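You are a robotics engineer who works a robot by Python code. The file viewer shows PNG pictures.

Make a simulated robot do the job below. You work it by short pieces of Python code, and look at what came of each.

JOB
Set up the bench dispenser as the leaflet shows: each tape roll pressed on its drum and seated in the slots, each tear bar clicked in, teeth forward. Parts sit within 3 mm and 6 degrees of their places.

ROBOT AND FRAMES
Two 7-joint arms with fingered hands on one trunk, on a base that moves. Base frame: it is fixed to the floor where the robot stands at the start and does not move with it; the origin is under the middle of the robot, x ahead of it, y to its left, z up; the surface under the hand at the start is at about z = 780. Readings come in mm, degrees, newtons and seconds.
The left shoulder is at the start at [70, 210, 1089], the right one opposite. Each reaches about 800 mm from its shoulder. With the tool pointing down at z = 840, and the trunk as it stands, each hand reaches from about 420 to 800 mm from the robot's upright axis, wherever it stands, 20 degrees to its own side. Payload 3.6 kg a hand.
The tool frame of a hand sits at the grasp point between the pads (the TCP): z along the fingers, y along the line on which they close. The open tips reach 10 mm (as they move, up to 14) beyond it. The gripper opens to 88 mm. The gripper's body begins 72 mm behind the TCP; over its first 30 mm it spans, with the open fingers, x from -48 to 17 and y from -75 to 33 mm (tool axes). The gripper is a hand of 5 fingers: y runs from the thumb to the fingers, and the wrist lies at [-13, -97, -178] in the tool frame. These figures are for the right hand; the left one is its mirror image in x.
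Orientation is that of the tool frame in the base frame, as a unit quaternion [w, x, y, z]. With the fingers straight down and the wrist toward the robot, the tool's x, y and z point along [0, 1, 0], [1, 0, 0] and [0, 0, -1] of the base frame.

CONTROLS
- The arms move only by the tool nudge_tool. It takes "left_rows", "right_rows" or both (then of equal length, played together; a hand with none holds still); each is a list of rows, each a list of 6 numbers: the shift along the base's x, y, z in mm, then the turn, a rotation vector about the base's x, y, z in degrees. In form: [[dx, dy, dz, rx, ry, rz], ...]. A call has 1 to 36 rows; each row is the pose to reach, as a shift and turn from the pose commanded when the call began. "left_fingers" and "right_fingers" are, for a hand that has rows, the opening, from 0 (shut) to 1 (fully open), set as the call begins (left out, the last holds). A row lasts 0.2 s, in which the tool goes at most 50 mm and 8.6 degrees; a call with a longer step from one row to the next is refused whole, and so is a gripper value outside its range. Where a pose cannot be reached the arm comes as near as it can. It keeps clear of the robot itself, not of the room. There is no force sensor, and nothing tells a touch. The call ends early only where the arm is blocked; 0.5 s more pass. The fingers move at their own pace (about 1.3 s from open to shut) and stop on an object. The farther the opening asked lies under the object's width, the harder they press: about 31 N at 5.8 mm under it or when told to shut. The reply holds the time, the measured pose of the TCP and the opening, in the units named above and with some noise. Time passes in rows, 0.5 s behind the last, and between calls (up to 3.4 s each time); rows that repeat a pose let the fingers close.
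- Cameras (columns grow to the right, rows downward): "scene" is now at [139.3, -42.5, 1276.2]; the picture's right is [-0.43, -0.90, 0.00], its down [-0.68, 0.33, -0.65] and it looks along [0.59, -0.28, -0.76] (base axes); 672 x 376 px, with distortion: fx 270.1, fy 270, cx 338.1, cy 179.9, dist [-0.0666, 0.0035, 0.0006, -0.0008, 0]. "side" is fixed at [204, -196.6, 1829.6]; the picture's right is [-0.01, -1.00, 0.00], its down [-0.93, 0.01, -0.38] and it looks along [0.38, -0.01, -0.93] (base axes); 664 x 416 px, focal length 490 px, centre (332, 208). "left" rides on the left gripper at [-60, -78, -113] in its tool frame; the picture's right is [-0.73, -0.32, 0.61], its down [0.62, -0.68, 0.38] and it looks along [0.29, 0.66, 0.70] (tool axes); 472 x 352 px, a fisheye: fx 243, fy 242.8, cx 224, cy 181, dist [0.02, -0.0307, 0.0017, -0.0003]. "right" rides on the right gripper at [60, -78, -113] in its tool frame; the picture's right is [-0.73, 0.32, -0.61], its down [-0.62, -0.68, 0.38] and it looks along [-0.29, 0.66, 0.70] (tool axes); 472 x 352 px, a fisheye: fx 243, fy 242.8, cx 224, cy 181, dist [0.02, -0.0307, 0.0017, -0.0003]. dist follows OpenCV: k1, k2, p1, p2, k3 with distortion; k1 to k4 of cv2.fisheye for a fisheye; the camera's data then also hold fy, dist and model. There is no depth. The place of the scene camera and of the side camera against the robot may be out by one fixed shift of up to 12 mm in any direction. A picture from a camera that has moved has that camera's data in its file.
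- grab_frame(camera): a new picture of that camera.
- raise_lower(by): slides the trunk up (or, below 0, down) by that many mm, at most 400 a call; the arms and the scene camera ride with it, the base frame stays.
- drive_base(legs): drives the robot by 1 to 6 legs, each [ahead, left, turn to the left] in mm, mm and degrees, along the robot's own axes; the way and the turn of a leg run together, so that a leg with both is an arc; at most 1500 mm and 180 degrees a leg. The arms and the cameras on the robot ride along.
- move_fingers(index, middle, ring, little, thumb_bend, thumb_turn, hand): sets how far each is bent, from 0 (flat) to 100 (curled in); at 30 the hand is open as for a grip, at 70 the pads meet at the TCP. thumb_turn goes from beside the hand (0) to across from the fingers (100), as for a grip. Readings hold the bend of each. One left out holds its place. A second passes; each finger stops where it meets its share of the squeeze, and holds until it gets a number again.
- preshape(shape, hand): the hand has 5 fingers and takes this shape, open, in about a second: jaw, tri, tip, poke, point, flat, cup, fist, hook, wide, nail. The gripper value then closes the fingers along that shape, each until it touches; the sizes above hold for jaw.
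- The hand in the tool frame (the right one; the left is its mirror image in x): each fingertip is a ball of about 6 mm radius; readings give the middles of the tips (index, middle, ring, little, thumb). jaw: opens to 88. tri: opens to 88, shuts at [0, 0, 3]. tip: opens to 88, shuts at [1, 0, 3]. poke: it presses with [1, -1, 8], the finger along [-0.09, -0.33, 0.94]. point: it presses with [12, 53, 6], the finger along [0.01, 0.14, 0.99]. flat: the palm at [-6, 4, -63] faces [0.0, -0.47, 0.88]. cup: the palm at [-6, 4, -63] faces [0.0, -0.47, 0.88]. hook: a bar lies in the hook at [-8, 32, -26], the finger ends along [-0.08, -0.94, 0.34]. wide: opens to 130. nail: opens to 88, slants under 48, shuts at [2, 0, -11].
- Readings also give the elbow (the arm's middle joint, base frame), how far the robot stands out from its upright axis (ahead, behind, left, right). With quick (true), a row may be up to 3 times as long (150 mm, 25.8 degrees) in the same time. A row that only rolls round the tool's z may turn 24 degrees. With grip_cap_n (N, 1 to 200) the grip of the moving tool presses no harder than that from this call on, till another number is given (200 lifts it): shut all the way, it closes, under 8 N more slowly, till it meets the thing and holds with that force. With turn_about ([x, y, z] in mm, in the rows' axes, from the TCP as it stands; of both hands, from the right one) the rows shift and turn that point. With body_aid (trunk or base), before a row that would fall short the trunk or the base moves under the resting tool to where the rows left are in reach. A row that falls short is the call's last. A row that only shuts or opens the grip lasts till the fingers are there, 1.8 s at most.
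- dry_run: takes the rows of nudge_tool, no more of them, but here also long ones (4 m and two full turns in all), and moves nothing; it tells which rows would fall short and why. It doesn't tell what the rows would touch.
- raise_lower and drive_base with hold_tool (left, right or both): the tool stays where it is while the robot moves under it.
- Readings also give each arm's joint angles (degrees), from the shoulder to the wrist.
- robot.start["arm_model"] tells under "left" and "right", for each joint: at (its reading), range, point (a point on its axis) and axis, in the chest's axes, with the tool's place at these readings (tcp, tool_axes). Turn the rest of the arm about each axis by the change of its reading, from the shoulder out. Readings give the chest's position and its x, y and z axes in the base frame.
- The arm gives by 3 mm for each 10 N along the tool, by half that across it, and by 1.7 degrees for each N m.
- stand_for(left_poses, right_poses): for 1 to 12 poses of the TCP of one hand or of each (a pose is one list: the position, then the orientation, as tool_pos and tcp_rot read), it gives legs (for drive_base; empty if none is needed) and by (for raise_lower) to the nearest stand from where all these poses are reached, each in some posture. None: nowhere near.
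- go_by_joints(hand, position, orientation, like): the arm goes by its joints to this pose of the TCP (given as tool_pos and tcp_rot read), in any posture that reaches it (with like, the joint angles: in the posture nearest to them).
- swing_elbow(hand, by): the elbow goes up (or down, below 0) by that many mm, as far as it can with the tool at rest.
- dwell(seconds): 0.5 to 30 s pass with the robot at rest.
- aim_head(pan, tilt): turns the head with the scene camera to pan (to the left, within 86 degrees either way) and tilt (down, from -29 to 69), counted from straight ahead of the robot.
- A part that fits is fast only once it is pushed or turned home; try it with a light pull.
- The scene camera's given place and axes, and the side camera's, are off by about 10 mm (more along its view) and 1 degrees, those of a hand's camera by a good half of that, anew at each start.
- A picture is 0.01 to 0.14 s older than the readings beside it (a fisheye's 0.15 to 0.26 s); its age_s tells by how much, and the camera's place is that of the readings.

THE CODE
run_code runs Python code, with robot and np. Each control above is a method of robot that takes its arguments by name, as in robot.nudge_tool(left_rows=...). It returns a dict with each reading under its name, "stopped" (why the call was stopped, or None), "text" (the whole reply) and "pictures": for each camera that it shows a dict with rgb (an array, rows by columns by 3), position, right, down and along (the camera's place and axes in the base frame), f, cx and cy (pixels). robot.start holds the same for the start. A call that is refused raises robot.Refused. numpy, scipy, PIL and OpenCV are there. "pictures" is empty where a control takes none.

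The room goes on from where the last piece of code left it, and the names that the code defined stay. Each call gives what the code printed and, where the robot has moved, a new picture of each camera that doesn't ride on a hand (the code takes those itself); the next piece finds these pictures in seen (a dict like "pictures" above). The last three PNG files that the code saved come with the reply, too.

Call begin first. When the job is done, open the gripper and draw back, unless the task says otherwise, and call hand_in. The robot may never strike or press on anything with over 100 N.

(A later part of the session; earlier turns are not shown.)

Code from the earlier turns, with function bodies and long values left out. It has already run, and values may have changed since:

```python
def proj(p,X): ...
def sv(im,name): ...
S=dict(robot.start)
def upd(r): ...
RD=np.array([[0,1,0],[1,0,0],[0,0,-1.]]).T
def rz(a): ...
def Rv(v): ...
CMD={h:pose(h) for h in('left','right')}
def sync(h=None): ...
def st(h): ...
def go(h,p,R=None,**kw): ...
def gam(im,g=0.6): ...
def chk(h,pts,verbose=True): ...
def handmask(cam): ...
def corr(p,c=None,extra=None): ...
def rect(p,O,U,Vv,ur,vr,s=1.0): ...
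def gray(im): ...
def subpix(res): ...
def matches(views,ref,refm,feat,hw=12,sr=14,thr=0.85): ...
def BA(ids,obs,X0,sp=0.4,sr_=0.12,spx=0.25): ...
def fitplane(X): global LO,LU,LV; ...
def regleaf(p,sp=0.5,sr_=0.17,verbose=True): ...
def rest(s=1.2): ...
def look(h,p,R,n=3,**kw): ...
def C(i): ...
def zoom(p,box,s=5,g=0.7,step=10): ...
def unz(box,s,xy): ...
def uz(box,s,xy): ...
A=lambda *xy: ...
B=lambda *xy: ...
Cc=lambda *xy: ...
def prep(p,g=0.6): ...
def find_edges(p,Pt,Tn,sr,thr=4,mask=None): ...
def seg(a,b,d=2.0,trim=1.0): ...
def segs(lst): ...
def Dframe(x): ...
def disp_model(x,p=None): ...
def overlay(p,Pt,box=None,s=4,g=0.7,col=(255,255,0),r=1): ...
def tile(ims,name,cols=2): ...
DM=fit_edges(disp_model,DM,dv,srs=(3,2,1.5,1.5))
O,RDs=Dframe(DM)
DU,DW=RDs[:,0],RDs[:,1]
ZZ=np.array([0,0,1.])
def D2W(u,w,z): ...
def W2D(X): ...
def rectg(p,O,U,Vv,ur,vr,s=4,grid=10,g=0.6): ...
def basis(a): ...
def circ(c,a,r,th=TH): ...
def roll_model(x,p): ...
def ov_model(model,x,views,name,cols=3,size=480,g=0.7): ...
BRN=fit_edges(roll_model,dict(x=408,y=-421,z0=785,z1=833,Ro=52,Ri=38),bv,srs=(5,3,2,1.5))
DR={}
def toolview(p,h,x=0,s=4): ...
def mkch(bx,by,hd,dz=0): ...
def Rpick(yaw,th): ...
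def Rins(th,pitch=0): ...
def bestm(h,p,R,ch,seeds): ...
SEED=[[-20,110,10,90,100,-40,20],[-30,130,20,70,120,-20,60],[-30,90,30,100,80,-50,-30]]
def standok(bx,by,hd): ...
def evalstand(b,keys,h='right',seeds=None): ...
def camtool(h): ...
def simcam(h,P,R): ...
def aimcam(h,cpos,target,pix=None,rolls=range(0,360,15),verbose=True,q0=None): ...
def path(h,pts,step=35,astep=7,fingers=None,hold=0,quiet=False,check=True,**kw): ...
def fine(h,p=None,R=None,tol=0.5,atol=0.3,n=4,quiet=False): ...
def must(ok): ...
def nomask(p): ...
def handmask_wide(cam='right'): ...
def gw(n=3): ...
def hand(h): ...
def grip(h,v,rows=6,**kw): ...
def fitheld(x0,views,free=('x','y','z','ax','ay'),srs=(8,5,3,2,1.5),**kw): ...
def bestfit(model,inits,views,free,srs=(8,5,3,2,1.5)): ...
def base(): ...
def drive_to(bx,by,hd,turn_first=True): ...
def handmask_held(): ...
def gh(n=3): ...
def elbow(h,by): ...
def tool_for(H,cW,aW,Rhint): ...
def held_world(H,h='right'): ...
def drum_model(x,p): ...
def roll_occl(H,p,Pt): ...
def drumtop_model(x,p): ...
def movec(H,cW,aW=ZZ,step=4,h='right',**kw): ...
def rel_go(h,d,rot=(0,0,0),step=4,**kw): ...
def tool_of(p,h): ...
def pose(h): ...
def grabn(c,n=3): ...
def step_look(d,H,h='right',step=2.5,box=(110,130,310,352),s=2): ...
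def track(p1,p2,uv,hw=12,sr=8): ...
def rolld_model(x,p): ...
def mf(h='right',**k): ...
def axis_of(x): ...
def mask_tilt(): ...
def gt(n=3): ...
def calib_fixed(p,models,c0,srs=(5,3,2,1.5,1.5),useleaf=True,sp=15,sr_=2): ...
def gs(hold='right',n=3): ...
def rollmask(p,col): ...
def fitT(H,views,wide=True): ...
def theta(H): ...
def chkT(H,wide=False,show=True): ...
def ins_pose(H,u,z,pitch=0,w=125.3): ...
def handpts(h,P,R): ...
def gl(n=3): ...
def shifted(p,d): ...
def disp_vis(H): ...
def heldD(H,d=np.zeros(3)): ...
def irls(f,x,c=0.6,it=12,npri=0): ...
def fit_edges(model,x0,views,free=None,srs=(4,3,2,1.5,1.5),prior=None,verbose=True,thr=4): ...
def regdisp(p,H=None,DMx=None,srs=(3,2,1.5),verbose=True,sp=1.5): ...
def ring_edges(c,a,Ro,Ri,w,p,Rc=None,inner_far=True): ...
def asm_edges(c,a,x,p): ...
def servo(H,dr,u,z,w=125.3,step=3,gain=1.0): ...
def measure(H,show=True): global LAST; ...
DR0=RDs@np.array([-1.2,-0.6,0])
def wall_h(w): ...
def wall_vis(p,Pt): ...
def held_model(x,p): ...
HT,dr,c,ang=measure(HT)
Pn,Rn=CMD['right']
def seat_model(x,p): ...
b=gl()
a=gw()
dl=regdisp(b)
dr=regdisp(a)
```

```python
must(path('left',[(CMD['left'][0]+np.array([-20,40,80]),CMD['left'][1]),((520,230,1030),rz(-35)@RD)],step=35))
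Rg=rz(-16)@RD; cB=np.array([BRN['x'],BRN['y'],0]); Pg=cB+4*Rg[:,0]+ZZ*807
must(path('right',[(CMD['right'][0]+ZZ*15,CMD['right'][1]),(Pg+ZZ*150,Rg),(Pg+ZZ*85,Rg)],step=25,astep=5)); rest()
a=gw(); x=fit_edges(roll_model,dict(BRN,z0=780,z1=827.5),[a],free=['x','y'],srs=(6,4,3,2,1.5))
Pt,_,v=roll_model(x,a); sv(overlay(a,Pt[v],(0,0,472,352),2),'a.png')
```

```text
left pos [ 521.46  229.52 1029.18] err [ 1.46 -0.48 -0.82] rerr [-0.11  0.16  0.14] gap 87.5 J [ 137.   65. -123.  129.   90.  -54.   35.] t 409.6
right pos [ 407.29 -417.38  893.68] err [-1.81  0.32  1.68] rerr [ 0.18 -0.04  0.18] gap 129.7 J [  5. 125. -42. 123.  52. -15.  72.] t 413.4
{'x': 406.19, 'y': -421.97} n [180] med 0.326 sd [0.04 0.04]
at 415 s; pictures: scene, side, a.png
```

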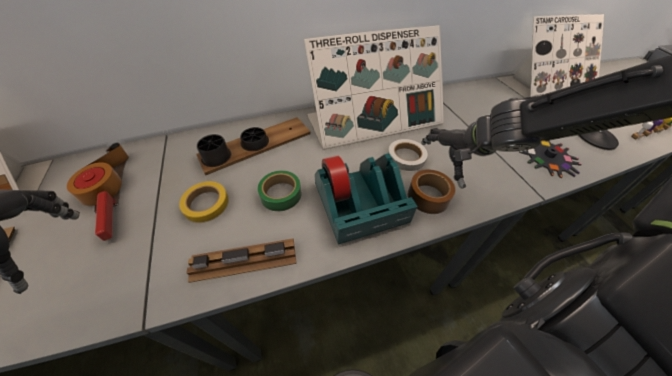

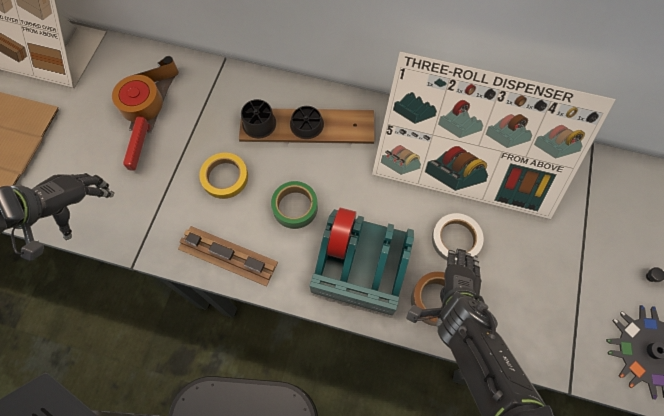

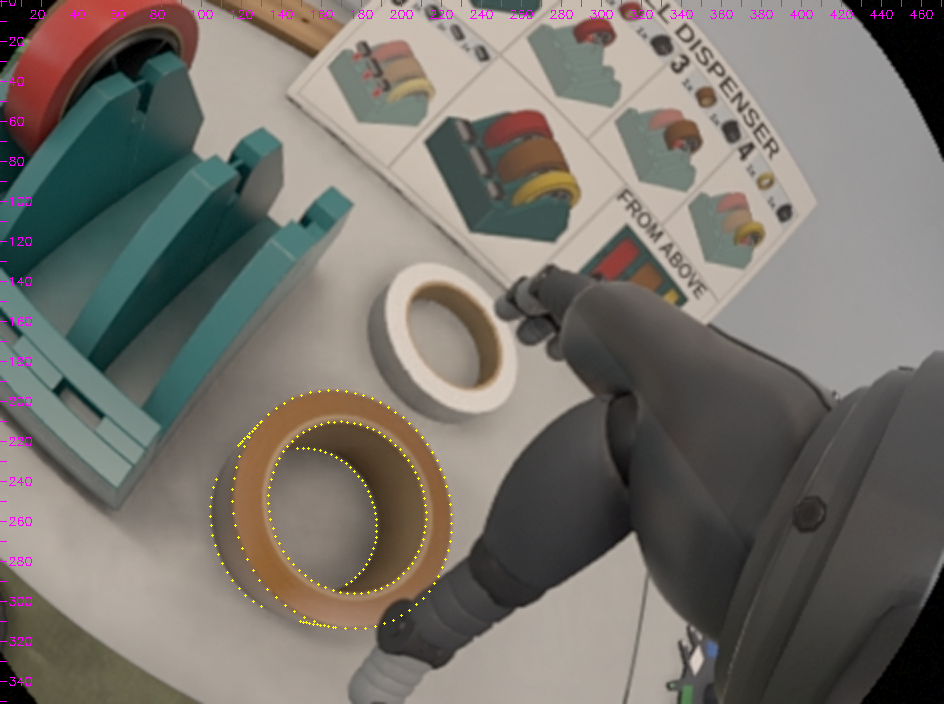

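```python
Pg=np.array([x['x'],x['y'],0])+4*Rg[:,0]+2*Rg[:,1]+ZZ*808
must(go('right',Pg+ZZ*35,Rg,step=12)); rest()
a=gw(); x2=fit_edges(roll_model,x,[a],free=['x','y'],srs=(6,4,3,2,1.5))
assert np.hypot(x2['x']-x['x'],x2['y']-x['y'])<2.5
must(go('right',Pg,Rg,step=8)); fine('right',tol=1.2,n=2)
r=grip('right',0.0,8); st('right')
must(rel_go('right',(0,0,25),step=6)); rest(); hand('right')
a=gh(); HB=bestfit(held_model,[dict(x=-4,y=-3,z=z,ax=0,ay=ay,Ro=53.2,Ri=38.2,w=47.5) for z in(5,12) for ay in(-4,4)],[a],('x','y','z','ax','ay')); print(*held_world(HB))
Pt,_,v=held_model(HB,a); sv(overlay(a,Pt[v],(110,130,320,352),4),'a.png')
```

```text
right pos [ 406.97 -417.33  843.59] err [-2.25  1.35  0.59] rerr [ 0.16 -0.12  0.27] gap 129.7 J [  9. 113. -47. 121.  42. -21.  74.] t 416.2
{'x': 406.69, 'y': -421.38} n [137] med 0.37 sd [0.04 0.04]
right pos [ 407.51 -418.57  810.01] err [-1.7   0.11  2.01] rerr [0.25 0.04 0.15] gap 129.7 J [ 10. 107. -50. 118.  36. -23.  75.] t 419.0
right pos [ 412.   -419.72  807.74] err [ 2.78 -1.04 -0.26] rerr [-0.29 -0.14  0.19] gap 129.7 J [ 10. 106. -50. 118.  35. -24.  75.] t 422.8
right gap 118.8 bend [21.0, 24.0, 24.0, 20.0, 0.0, 100.0] tips [[4.6, 63.5, -7.2], [-8.5, 59.8, -1.5], [-23.6, 58.2, -4.6], [-35.8, 53.8, -19.7], [0.3, -68.4, -10.1]]
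right pos [ 412.35 -419.54  808.95] err [ 3.13 -0.86  0.95] rerr [-0.37 -0.53  0.02] gap 118.8 J [ 11. 106. -50. 118.  35. -24.  75.] t 425.3
right pos [ 412.3  -419.3   833.41] err [ 3.08 -0.62  0.41] rerr [-0.19 -0.25  0.1 ] gap 98.5 J [ 10. 110. -48. 120.  40. -23.  74.] t 427.0
right gap 96.3 bend [27.0, 27.0, 29.0, 33.0, 10.0, 97.0] tips [[5.5, 54.8, -0.4], [-10.2, 54.5, 2.1], [-22.6, 52.2, -1.0], [-35.8, 46.6, -16.1], [1.2, -57.5, -2.3]]
88.8 {'x': -3.92, 'y': -2.15, 'z': 19.56, 'ax': -0.6, 'ay': -3.88}
88.5 {'x': -3.92, 'y': -2.15, 'z': 19.54, 'ax': -0.56, 'ay': -3.86}
[ 409.39 -422.81  813.96] [0.   0.07 1.  ]
at 428 s; pictures: scene, side, a.png
```

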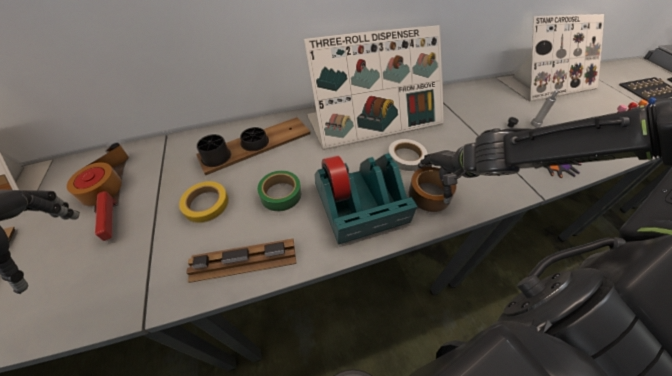

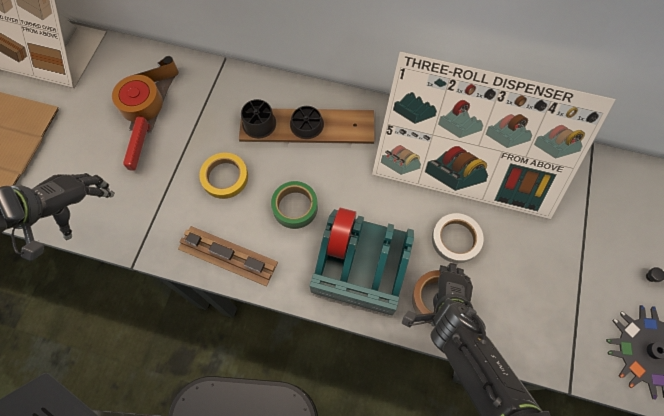

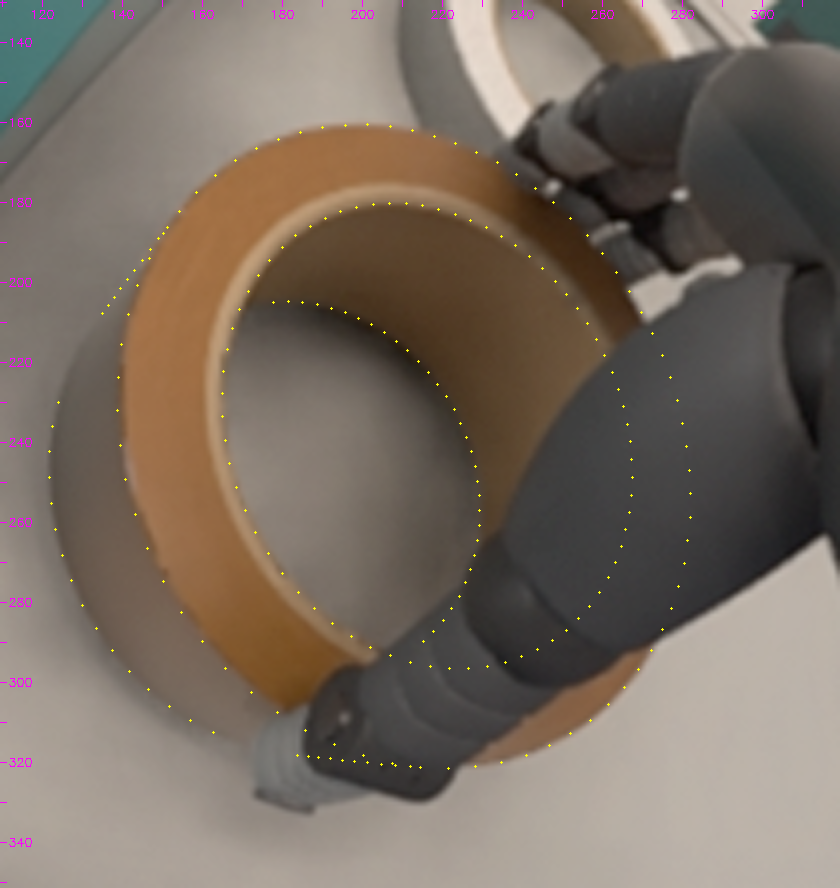

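```python
must(movec(HB,(409,-422.5,803.3),ZZ,step=3,astep=1.5)); rest(0.6)
r=grip('right',0.88,5); rest(0.5)
a=gw(); x=fit_edges(roll_model,dict(x,x=409,y=-422.5),[a],free=['x','y'],srs=(6,4,3,2,1.5))
Pg=np.array([x['x'],x['y'],0])+4*Rg[:,0]-0.5*Rg[:,1]+ZZ*815
P,R=pose('right'); must(go('right',CMD['right'][0]+Pg-P,Rg@R.T@CMD['right'][1],step=3,astep=1.5)); rest(); print(pose('right')[0]-Pg)
r=grip('right',0.0,8); rest(1.0); hand('right')
must(rel_go('right',(0,0,20),step=4)); rest(); hand('right')
a=gh(); HB=bestfit(held_model,[dict(HB,z=z,ax=0,ay=ay) for z in(10,16) for ay in(-4,4)],[a],('x','y','z','ax','ay')); print(*held_world(HB))
Pt,_,v=held_model(HB,a); sv(overlay(a,Pt[v],(110,130,320,352),3),'a.png')
```

```text
right pos [ 409.75 -421.77  823.91] err [ 1.01 -2.    1.38] rerr [-0.35 -0.34  0.07] gap 92.9 J [  7. 110. -48. 117.  44. -17.  72.] t 429.5
right gap 115.3 bend [21.0, 21.0, 19.0, 12.0, 0.0, 100.0] tips [[4.8, 61.4, -5.9], [-10.6, 62.5, -3.9], [-22.8, 64.4, -7.9], [-36.1, 58.1, -24.2], [-0.4, -63.1, -6.2]]
{'x': 407.35, 'y': -422.11} n [110] med 0.448 sd [0.04 0.03]
right pos [ 407.81 -418.62  815.63] err [ 2.04 -1.43 -0.48] rerr [-0.12 -0.19  0.11] gap 115.3 J [ 10. 108. -50. 119.  37. -23.  74.] t 433.6
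[-0.1  -0.53  0.58]
right gap 99.8 bend [25.0, 25.0, 28.0, 31.0, 18.0, 97.0] tips [[6.1, 57.8, -3.4], [-9.7, 57.1, 0.0], [-24.3, 52.8, -1.0], [-36.9, 47.8, -14.9], [1.1, -55.3, -1.5]]
right gap 99.4 bend [25.0, 25.0, 28.0, 31.0, 19.0, 97.0] tips [[6.1, 57.8, -3.4], [-9.7, 57.1, 0.0], [-24.3, 52.8, -1.0], [-36.9, 47.8, -14.9], [0.2, -56.2, -1.2]]
right pos [ 407.29 -417.12  836.41] err [1.52 0.07 0.31] rerr [-0.16 -0.22  0.2 ] gap 98.4 J [  8. 112. -47. 120.  40. -22.  74.] t 439.2
right gap 98.4 bend [25.0, 26.0, 28.0, 31.0, 19.0, 97.0] tips [[5.9, 57.3, -2.9], [-8.8, 56.8, -0.2], [-23.5, 52.2, -0.3], [-36.9, 47.8, -14.9], [0.0, -57.1, -0.7]]
85.7 {'x': -3.22, 'y': 0.73, 'z': 14.95, 'ax': -2.17, 'ay': -0.69}
85.7 {'x': -3.22, 'y': 0.73, 'z': 14.95, 'ax': -2.17, 'ay': -0.69}
[ 407.09 -420.48  821.47] [-0.03  0.02  1.  ]
at 440 s; pictures: scene, side, a.png
```

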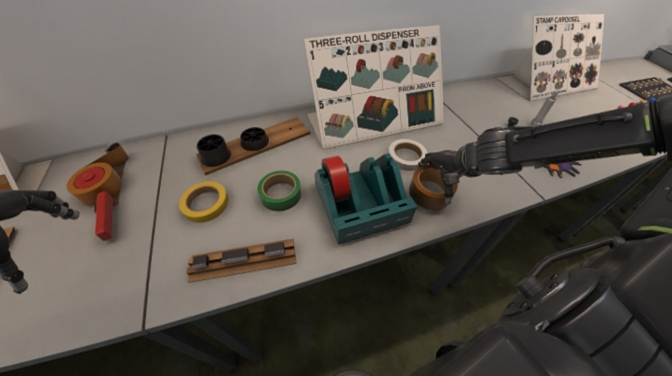

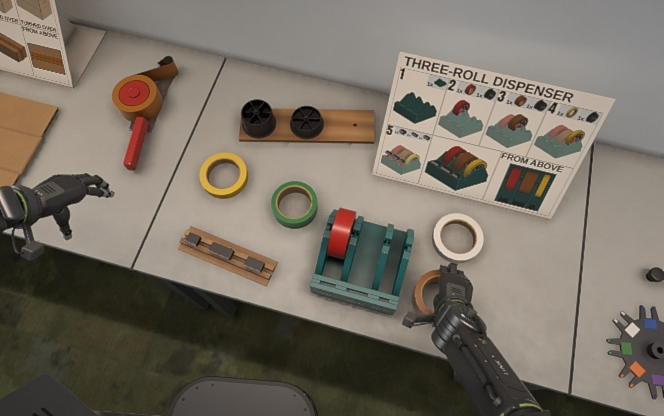

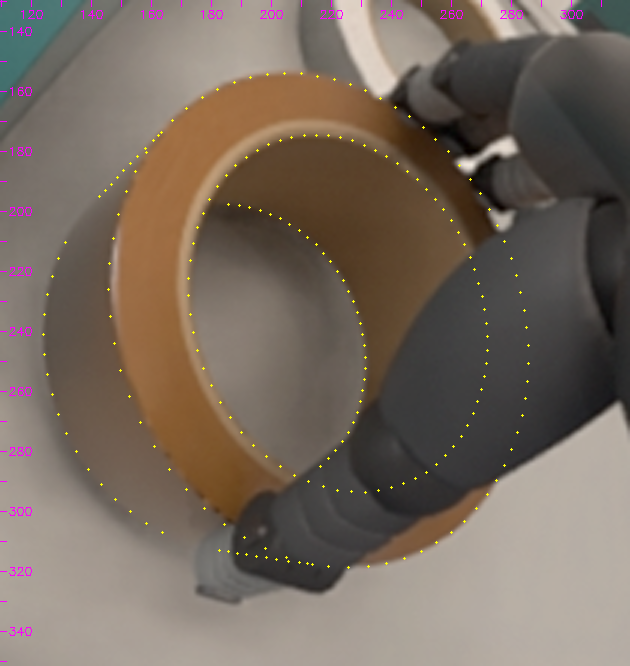

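```python
def chkH(H):
    a=gh(); H=fitheld(H,[a],srs=(4,3,2,1.5),verbose=False); print('  held',np.array([H['x'],H['y'],H['z'],H['ax'],H['ay']]),'world',*held_world(H),'gap',S['right_finger_gap'],S['right_bend']); return H,a
rest(3); HB,a=chkH(HB)
P,R=CMD['right']
must(path('right',[(P+ZZ*20,R),(P,R),(P+ZZ*20+DW*10,R),(P-DW*10,R),(P,R)],step=20)); rest(); HB,a=chkH(HB)
rest(3); HB,a=chkH(HB)
```

```text
held [-3.05  0.66 14.92 -2.18 -0.6 ] world [ 407.07 -420.3   821.5 ] [-0.03  0.02  1.  ] gap 98.4 [25.0, 26.0, 28.0, 31.0, 19.0, 97.0]
right pos [ 407.43 -416.79  835.23] err [ 1.66  0.4  -0.88] rerr [-0.   -0.15  0.11] gap 97.6 J [  9. 112. -48. 121.  40. -22.  74.] t 445.3
  held [-2.67  0.62 15.05 -1.66 -0.39] world [ 407.27 -419.39  820.26] [-0.02  0.01  1.  ] gap 97.6 [26.0, 26.0, 29.0, 31.0, 19.0, 97.0]
  held [-3.01  0.54 15.1  -1.54 -0.51] world [ 407.1  -419.69  820.2 ] [-0.02  0.01  1.  ] gap 97.9 [26.0, 26.0, 29.0, 31.0, 19.0, 97.0]
at 450 s; pictures: scene, side
```

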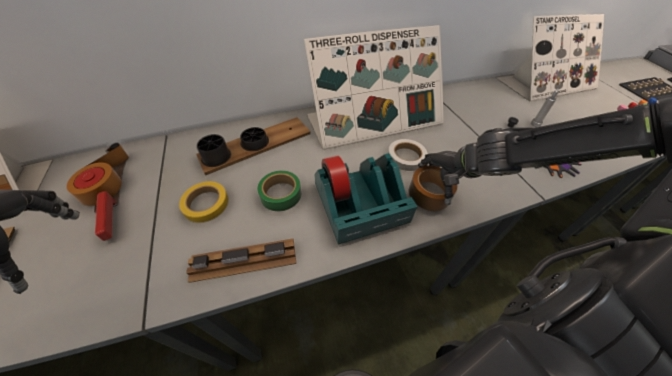

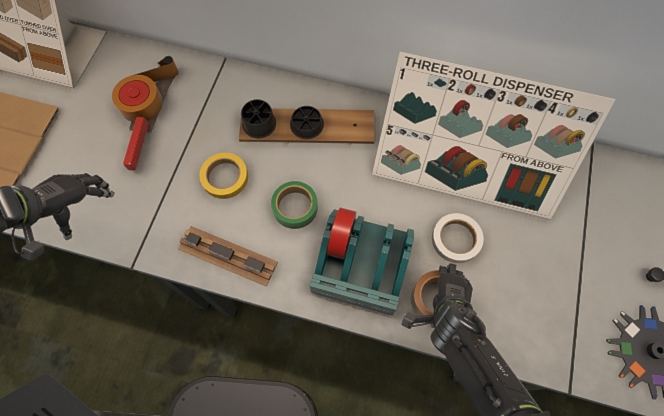

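```python
must(rel_go('right',(0,0,165),step=20)); must(go('right',(480,-330,1010),rz(-10)@RD,step=20,astep=4)); rest(); HB,a=chkH(HB)
Y=(0,15,30,45,60)
keys=[('dB',(851,-24,830),[(y,rz(y)@RD) for y in Y]),('dBup',(851,-24,930),[(y,rz(y)@RD) for y in Y]),('tB',(851,-24,815),[(y,Rpick(y,52)) for y in Y]),('tBup',(851,-24,900),[(y,Rpick(y,52)) for y in Y])]
for b_ in [(180,20,30,25),(180,20,40,25),(180,20,40,-50),(195,70,38,25),(195,70,38,-50),(170,-10,48,0)]:
    ch=mkch(*b_); print(b_,np.round(standok(*b_[:3])))
    for k,p,Rs in keys: print('   ',k,[(y,round(bestm('right',p,R,ch,SEED)[0])) for y,R in Rs])
```

```text
right pos [ 408.11 -416.19 1000.01] err [ 2.35  1.   -1.1 ] rerr [-0.1  -0.19  0.11] gap 97.3 J [ 31. 124. -41. 122.  94. -37.  30.] t 452.5
right pos [ 482.26 -329.94 1008.59] err [ 2.26  0.06 -1.41] rerr [ 0.11 -0.02  0.29] gap 97.3 J [  5. 115.  -5. 123.  85. -48.  46.] t 454.2
  held [-2.47  0.34 15.71 -1.2   0.27] world [ 483.04 -331.94  993.52] [-0.02 -0.    1.  ] gap 97.3 [26.0, 26.0, 29.0, 31.0, 20.0, 97.0]
(180, 20, 30, 25) [236. 113.]
    dB [(0, 8), (15, 11), (30, 10), (45, 10), (60, 2)]
    dBup [(0, 20), (15, 20), (30, 21), (45, 22), (60, 21)]
    tB [(0, -1), (15, -1), (30, -1), (45, -1), (60, -1)]
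    tBup [(0, -1), (15, -1), (30, 2), (45, 10), (60, 15)]
(180, 20, 40, 25) [236. 105.]
    dB [(0, 21), (15, 26), (30, 29), (45, 29), (60, 24)]
    dBup [(0, 29), (15, 34), (30, 38), (45, 42), (60, 41)]
    tB [(0, -1), (15, -1), (30, 2), (45, 4), (60, 5)]
    tBup [(0, -1), (15, 3), (30, 9), (45, 17), (60, 22)]
(180, 20, 40, -50) [236. 105.]
    dB [(0, 28), (15, 33), (30, 38), (45, 42), (60, 43)]
    dBup [(0, 23), (15, 31), (30, 34), (45, 35), (60, 33)]
    tB [(0, -1), (15, 2), (30, 10), (45, 17), (60, 22)]
    tBup [(0, -1), (15, 4), (30, 11), (45, 19), (60, 19)]
(195, 70, 38, 25) [236.  65.]
    dB [(0, 32), (15, 36), (30, 39), (45, 43), (60, 44)]
    dBup [(0, 31), (15, 32), (30, 36), (45, 41), (60, 21)]
    tB [(0, -1), (15, -1), (30, 4), (45, 8), (60, 26)]
    tBup [(0, 2), (15, 6), (30, 9), (45, 19), (60, 18)]
(195, 70, 38, -50) [236.  65.]
    dB [(0, 31), (15, 32), (30, 36), (45, 41), (60, 26)]
    dBup [(0, 27), (15, 31), (30, 34), (45, 32), (60, 12)]
    tB [(0, 2), (15, 6), (30, 9), (45, 19), (60, 19)]
    tBup [(0, -1), (15, 3), (30, 12), (45, 16), (60, 15)]
(170, -10, 48, 0) [237. 119.]
    dB [(0, 34), (15, 36), (30, 39), (45, 43), (60, 47)]
    dBup [(0, 28), (15, 32), (30, 37), (45, 39), (60, 37)]
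    tB [(0, -1), (15, 5), (30, 8), (45, 16), (60, 24)]
    tBup [(0, 2), (15, 5), (30, 10), (45, 16), (60, 19)]
at 455 s; pictures: scene, side
```

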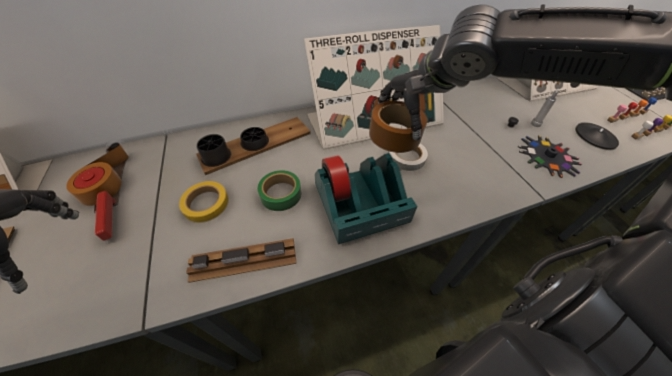

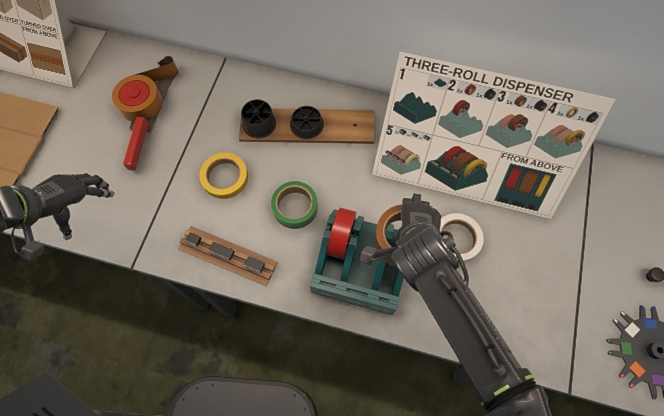

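```python
r=drive_to(185,40,42); HB,a=chkH(HB); print(S['chest position'])
r=upd(robot.raise_lower(by=-45)); print(r['stopped']); rest(); sync(); st('right'); print(S['chest position'])
upd(robot.aim_head(pan=-45,tilt=45))
must(go('right',(800,-120,925),rz(15)@RD,step=20,astep=4)); rest(); HB,a=chkH(HB)
def drumv(H):
    def model(x,p):
        Pt,Tn,v=drum_model(x,p); return Pt,Tn,v&roll_occl(H,p,Pt)
    return model
xb=fit_edges(drumv(HB),dict(DR['brown'],x=850,y=-24,z0=791.5,z1=843.5,Rf=42,R=34),[a],free=['x','y'],srs=(6,4,3,2,1.5),thr=3)
Pt,_,v=drumv(HB)(xb,a); sv(overlay(a,Pt[v],(0,0,472,352),2,g=0.55),'a.png')
```

```text
stopped None [183.4  36.1  42.7] ['stands out: [522.0, 267.0, 549.0, 566.0]']
  held [-2.83  0.41 15.22 -1.77 -0.23] world [775.89  66.96 993.56] [-0.03 -0.02  1.  ] gap 97.2 [26.0, 26.0, 29.0, 31.0, 20.0, 97.0]
[186.9, 38.9, 1114.6]
None
right pos [772.48  66.51 964.13] err [0. 0. 0.] rerr [0. 0. 0.] gap 97.2 J [  5. 115.  -5. 123.  85. -48.  46.] t 463.3
[187.4, 37.5, 1069.5]
right pos [ 801.91 -119.08  924.5 ] err [ 1.91  0.92 -0.5 ] rerr [ 0.09 -0.36 -0.  ] gap 97.6 J [ 32. 129. -54. 122.  82. -32.  48.] t 467.4
  held [-2.04  0.16 15.41 -1.88  1.17] world [ 802.62 -120.69  909.35] [-0.03 -0.03  1.  ] gap 97.5 [27.0, 26.0, 29.0, 31.0, 20.0, 97.0]
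{'x': 849.75, 'y': -25.96} n [92] med 0.313 sd [0.06 0.07]
at 469 s; pictures: scene, side, a.png
```

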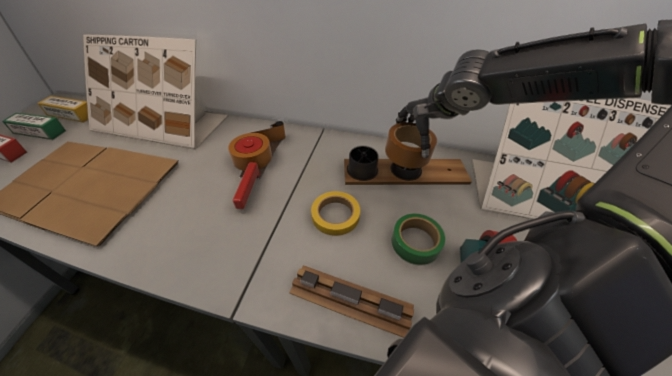

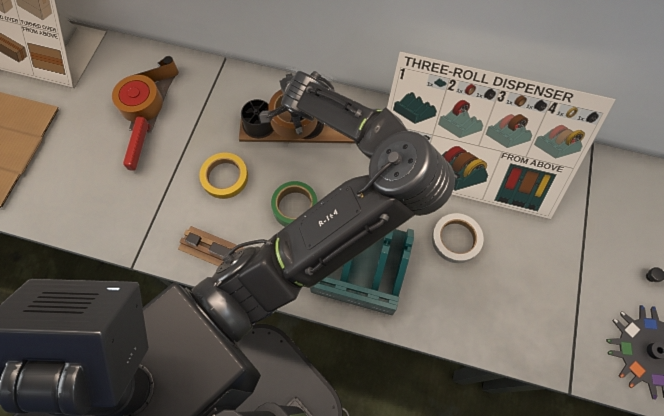

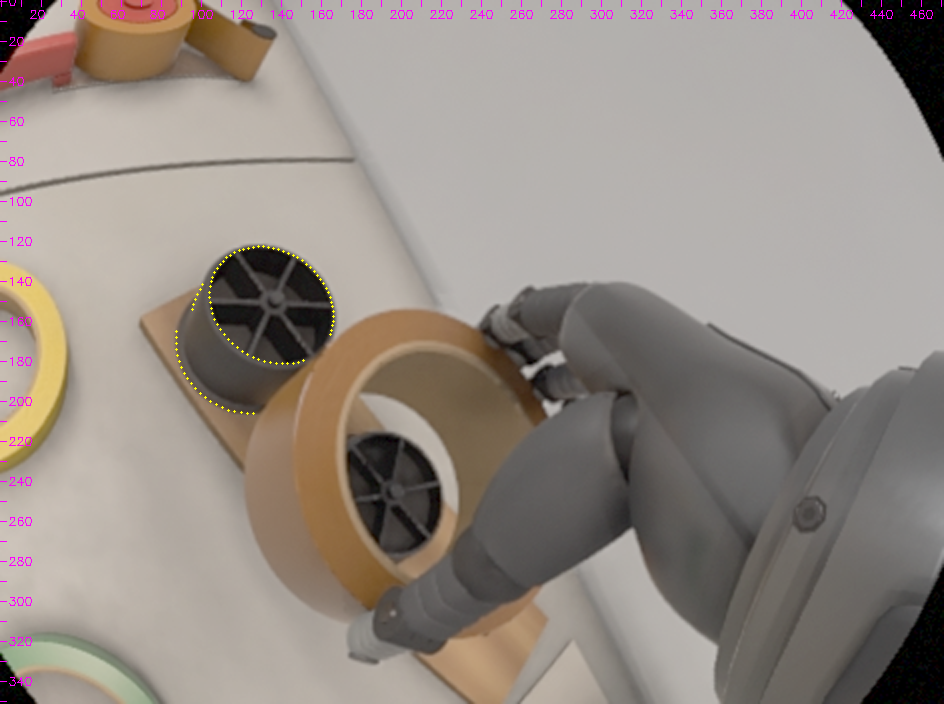

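```python
P,R=tool_for(HB,(xb['x'],xb['y'],888),ZZ,rz(25)@RD)
must(path('right',[(P+ZZ*20,R),(P,R)],step=15,astep=4)); rest(); HB,a=chkH(HB)
def drumfit(x,H,a):
    x=fit_edges(drumtop_model,dict(x,Rt=35.5,rh=6.5,Rf=42,H=H),[a],free=['x','y'],srs=(3,2,1.5),thr=3)
    Pt,_,v=held_model(H,a); P2,_,v2=drumtop_model(x,a); sv(overlay(a,np.vstack([Pt[v],P2[v2]]),(90,130,320,352),4,g=0.5),'a.png'); return x
xd=drumfit(xb,HB,a)
tgt=0.5*np.array([xd['x']+xb['x'],xd['y']+xb['y']])
must(movec(HB,(tgt[0],tgt[1],873),ZZ,step=4)); rest(); HB,a=chkH(HB); xd=drumfit(xd,HB,a)
```

```text
right pos [848.19 -22.86 901.2 ] err [-0.87  0.83 -2.16] rerr [ 0.29 -0.18 -0.06] gap 96.2 J [ 15. 108. -26. 110.  78. -46.  43.] t 471.3
  held [-3.05  0.39 16.46 -1.88 -0.42] world [849.75 -25.72 884.5 ] [-0.02  0.02  1.  ] gap 96.2 [27.0, 26.0, 30.0, 31.0, 22.0, 97.0]
{'x': 847.83, 'y': -25.44} n [58] med 0.125 sd [0.06 0.08]
right pos [849.89 -22.31 891.46] err [ 1.53  1.68 -0.48] rerr [-0.05 -0.22 -0.22] gap 96.2 J [ 14. 107. -27. 110.  78. -44.  43.] t 473.6
  held [-3.11  0.49 16.59 -1.97 -0.38] world [851.   -25.2  874.97] [-0.    0.01  1.  ] gap 96.2 [27.0, 26.0, 30.0, 31.0, 22.0, 97.0]
{'x': 849.78, 'y': -25.25} n [61] med 0.318 sd [0.06 0.08]
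at 475 s; pictures: scene, side, a.png
```

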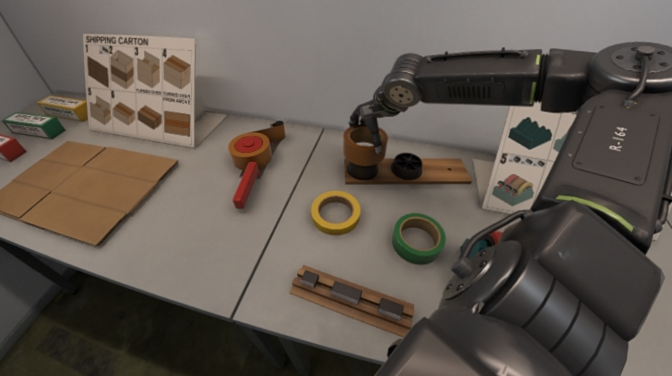

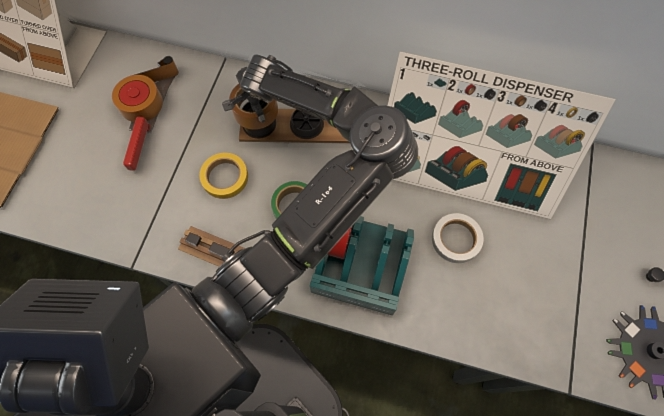

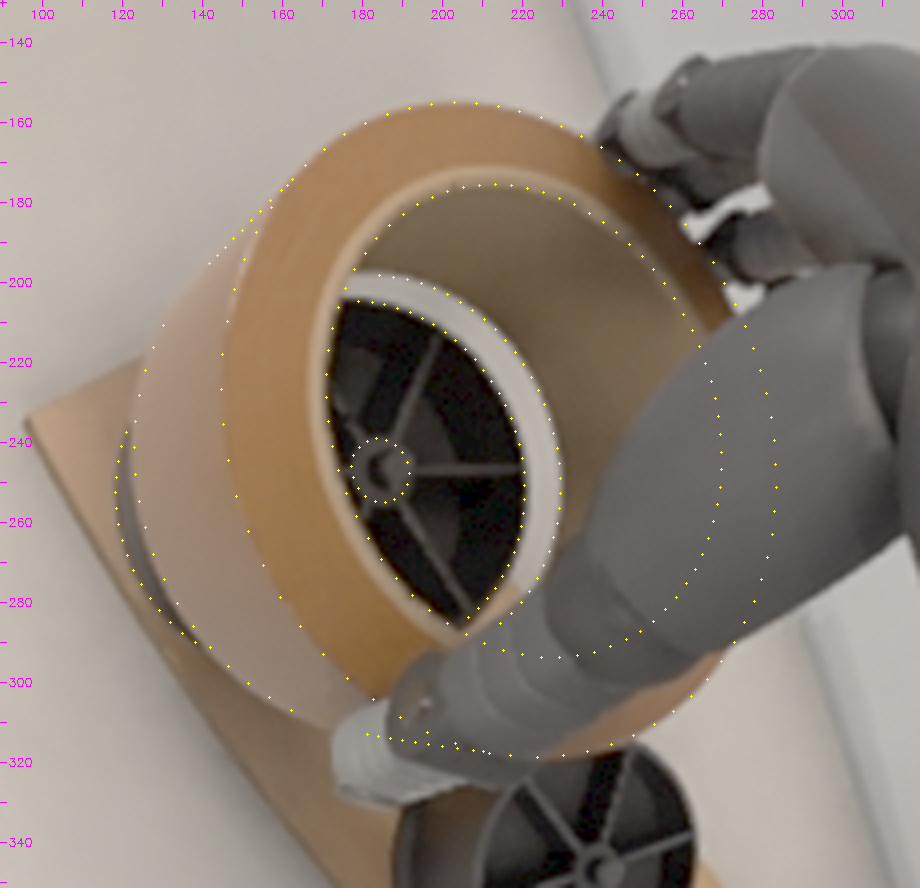

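```python
ims=[]; tgt=np.array([849.8,-25.3]); H2=HB
for z in (867,860,850,836,823):
    c,a_=held_world(H2); t=c[:2]+(tgt-c[:2])*0.6
    must(movec(H2,(t[0],t[1],z),a_,step=2.5,quiet=True)); rest(1.0); print(pose('right')[0]-CMD['right'][0])
    Hn,a=chkH(dict(H2,drum=z<866)); Pt,_,v=held_model(Hn,a); ims.append(overlay(a,Pt[v],(110,130,310,352),2,g=0.5))
    bad=abs(Hn['z']-HB['z'])>2.5 or abs(Hn['ay']-HB['ay'])>3.5 or abs(Hn['ax']-HB['ax'])>3.5 or held_world(Hn)[0][2]-z>3.5; H2=Hn
    if bad: print('check'); break
tile(ims,'a.png',3)
```

```text
[ 0.08  1.39 -1.43]
  held [-3.12 -0.2  15.61 -1.45 -0.88] world [848.36 -25.79 866.94] [0.   0.02 1.  ] gap 96.2 [27.0, 26.0, 30.0, 31.0, 22.0, 97.0]
[ 0.82  1.59 -1.01]
  held [-2.78 -0.02 16.74 -1.16  0.17] world [849.95 -24.91 859.29] [0.01 0.   1.  ] gap 96.2 [27.0, 26.0, 30.0, 31.0, 22.0, 97.0]
[ 0.32  2.   -1.15]
  held [-2.82 -0.09 16.79 -1.13 -0.15] world [849.32 -24.78 849.81] [0.01 0.01 1.  ] gap 95.7 [27.0, 26.0, 30.0, 31.0, 22.0, 97.0]
[0.85 1.51 0.82]
  held [-2.64 -0.09 16.96 -1.18  0.31] world [850.06 -25.48 837.81] [0.01 0.   1.  ] gap 95.7 [27.0, 26.0, 30.0, 31.0, 22.0, 97.0]
[-0.19  1.4  -0.14]
  held [-2.62 -0.07 17.28 -1.32  0.1 ] world [848.85 -25.44 821.72] [0.01 0.   1.  ] gap 95.7 [27.0, 26.0, 30.0, 31.0, 22.0, 97.0]
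at 487 s; pictures: scene, side, a.png
```

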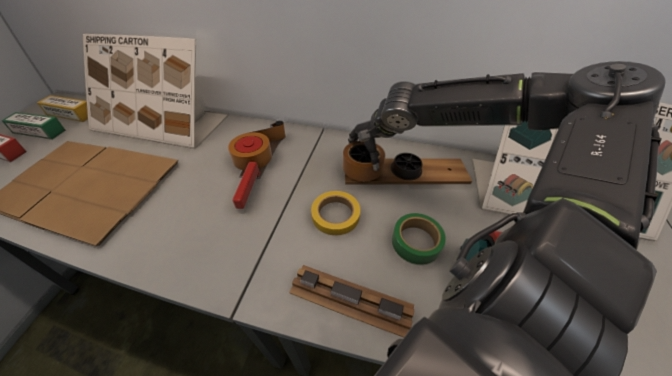

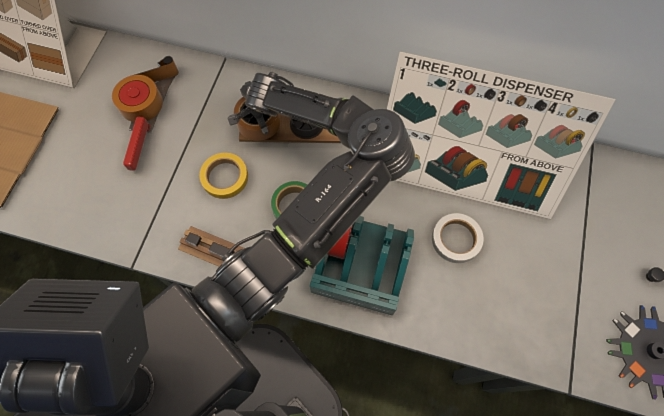

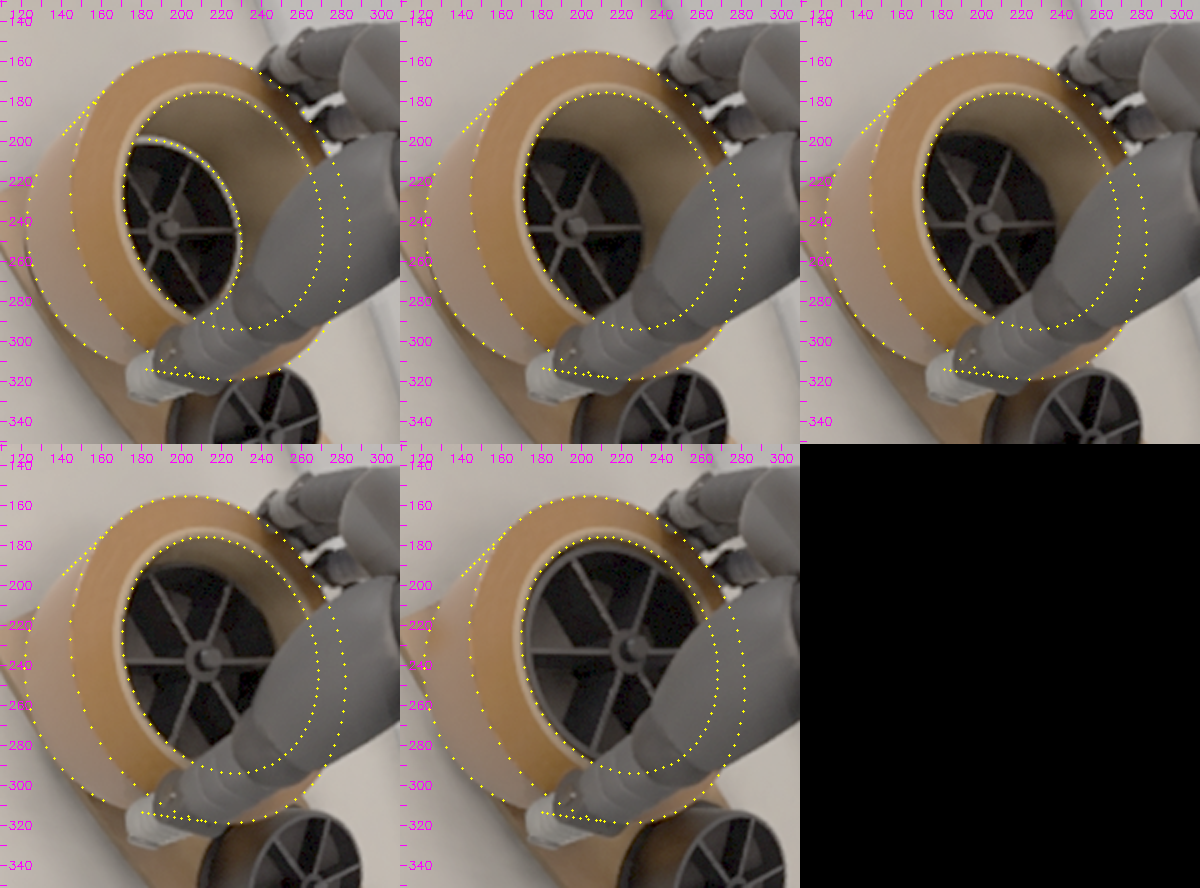

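```python
ims=[]
H2,a=step_look((0,0,-6),H2); H2,a=step_look((0,0,-3.5),H2); H2,a=step_look((0,0,-3),H2)
H2,seated=step_look((0,0,7.5),H2)
H2,a=step_look((0,0,5),H2)
print('hub shift',track(seated,a,(218,224)),'if left behind',proj(a,np.array([849.5,-25.3,843.5]))-proj(seated,np.array([849.5,-25.3,843.5])))
tile(ims,'a.png',3)
```

```text
right pos [849.53 -22.64 834.86] err [0.99 1.56 1.73] rerr [-0.08 -0.34 -0.2 ] gap 95.6 J [ 12. 102. -31. 109.  68. -41.  48.] t 489.1
{'x': -2.66, 'y': -0.1, 'z': 16.58, 'ax': -1.36, 'ay': -0.58} n [85] med 0.151 sd [0.05 0.08 0.12 0.1  0.13]
  world [850.05 -25.31 818.29] [0.   0.01 1.  ] gap 95.6
right pos [848.44 -22.16 834.31] err [-0.1   2.04  4.68] rerr [-0.01 -0.51 -0.3 ] gap 96.0 J [ 12. 101. -31. 109.  67. -41.  48.] t 490.9
{'x': -3.05, 'y': -0.07, 'z': 16.03, 'ax': -1.51, 'ay': -0.3} n [93] med 0.263 sd [0.05 0.08 0.12 0.1  0.12]
  world [849.21 -25.16 818.28] [0.   0.01 1.  ] gap 96.0
right pos [848.28 -21.87 834.05] err [-0.26  2.32  7.42] rerr [-0.03 -0.59 -0.34] gap 96.0 J [ 12. 101. -30. 109.  67. -41.  49.] t 492.6
{'x': -3.3, 'y': 0.0, 'z': 15.84, 'ax': -1.54, 'ay': -0.29} n [90] med 0.219 sd [0.05 0.07 0.11 0.1  0.12]
  world [849.25 -25.07 818.21] [-0.    0.01  1.  ] gap 96.0
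right pos [849.19 -22.16 834.81] err [0.65 2.03 0.68] rerr [-0.13 -0.42 -0.22] gap 96.2 J [ 12. 102. -31. 109.  68. -41.  48.] t 494.5
{'x': -2.97, 'y': -0.79, 'z': 16.36, 'ax': -1.49, 'ay': -0.24} n [85] med 0.293 sd [0.06 0.07 0.11 0.1  0.13]
  world [849.24 -25.43 818.49] [0.   0.01 1.  ] gap 96.2
right pos [848.14 -22.13 840.52] err [-0.4   2.07  1.4 ] rerr [-0.14 -0.3  -0.24] gap 96.1 J [ 12. 102. -30. 109.  69. -42.  48.] t 496.6
{'x': -2.87, 'y': -0.36, 'z': 16.48, 'ax': -1.8, 'ay': -0.05} n [91] med 0.268 sd [0.06 0.07 0.1  0.1  0.13]
  world [848.5  -25.13 824.07] [0. 0. 1.] gap 96.1
hub shift [ 0.06 -0.36  0.96] if left behind [-4.48  1.08]
at 497 s; pictures: scene, side, a.png
```

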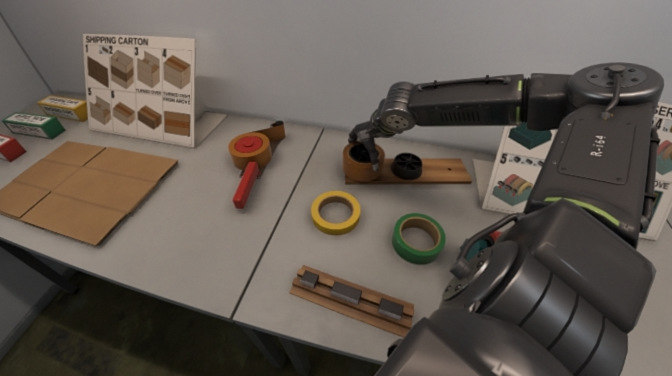

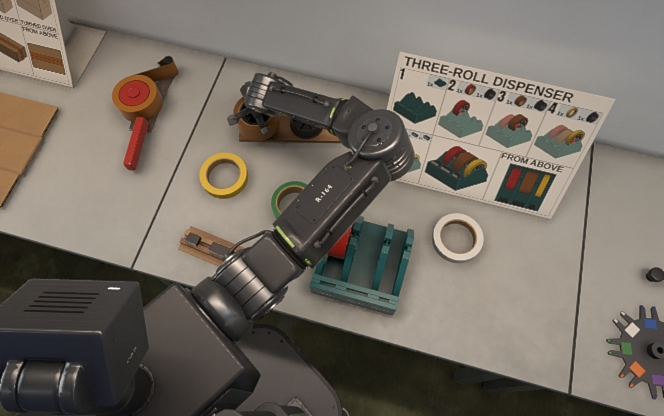

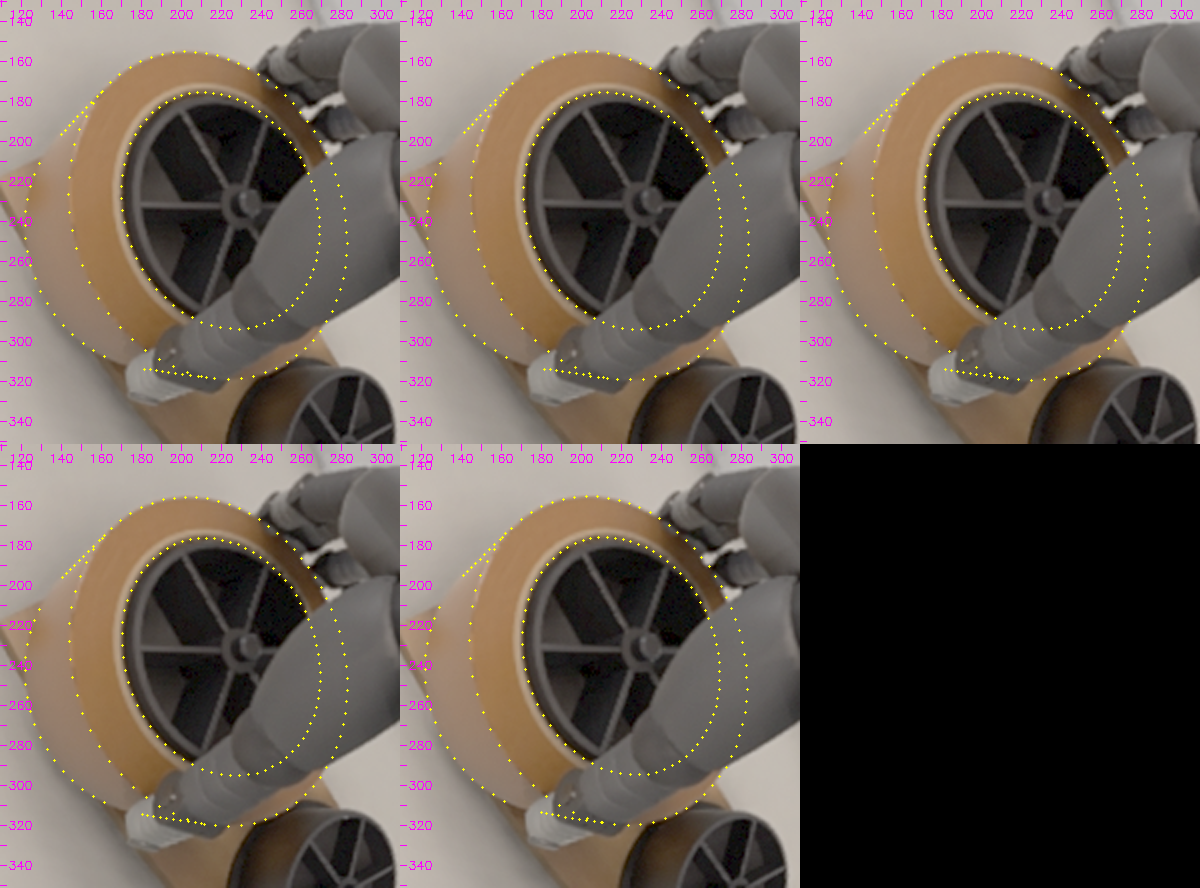

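```python
H2,a=step_look((0.5,0,-7),H2,step=2)
r=grip('right',1.0,5)
must(rel_go('right',(0,0,45),step=10)); rest(); a0=gw()
x=fit_edges(rolld_model,dict(x=849.5,y=-25.3,z1=842,w=47.5,Ro=53.2,Ri=38.2),[a0],free=['x','y','z1'],srs=(4,3,2,1.5))
cB=np.array([x['x'],x['y'],818.2]); Rt=Rpick(52,52); OFF=np.array([-8.9,-2,3.2]); Pt0=cB-Rt@OFF; print(Pt0)
must(path('right',[(CMD['right'][0]+ZZ*25,CMD['right'][1]),(Pt0+ZZ*95,Rpick(42,25)),(Pt0+ZZ*75,Rt)],step=15,astep=5)); rest(); print(S['right_elbow'])
a=gw(); x1=fit_edges(rolld_model,x,[a],free=['x','y','z1'],srs=(4,3,2,1.5))
Pt,_,v=rolld_model(x1,a); sv(overlay(a,Pt[v],(0,0,472,352),2,g=0.6),'a.png')
print(chk('right',[(Pt0,Rt)]))
```

```text
right pos [848.81 -21.8  834.49] err [-0.23  2.4   2.37] rerr [-0.19 -0.27 -0.16] gap 96.3 J [ 12. 101. -30. 109.  68. -41.  48.] t 498.7
{'x': -2.88, 'y': -0.22, 'z': 16.41, 'ax': -1.81, 'ay': -0.55} n [87] med 0.233 sd [0.05 0.08 0.13 0.1  0.13]
  world [849.3  -24.76 818.1 ] [-0.    0.01  1.  ] gap 96.3
right gap 130.0 bend [13.0, 15.0, 12.0, 0.0, 0.0, 100.0] tips [[4.1, 69.8, -12.2], [-9.5, 70.4, -11.8], [-23.0, 70.8, -13.9], [-38.0, 64.6, -31.8], [0.0, -71.5, -12.7]]
right pos [850.21 -20.92 876.62] err [ 1.17  3.28 -0.51] rerr [-0.11 -0.43 -0.2 ] gap 130.0 J [ 14. 105. -28. 110.  75. -44.  44.] t 502.4
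{'x': 850.73, 'y': -24.75, 'z1': 840.55} n [125] med 0.214 sd [0.06 0.04 0.12]
[845.65 -18.25 813.16]
right pos [845.18 -16.34 887.91] err [-0.47  1.9  -0.25] rerr [-0.08  0.13  0.12] gap 130.0 J [ -5. 103. -15. 128.  20. -66.  40.] t 507.4
[607.2, -268.0, 1128.5]
{'x': 849.7, 'y': -24.58, 'z1': 842.19} n [177] med 0.282 sd [0.08 0.04 0.05]
every row is in reach
True
at 509 s; pictures: scene, side, a.png
```

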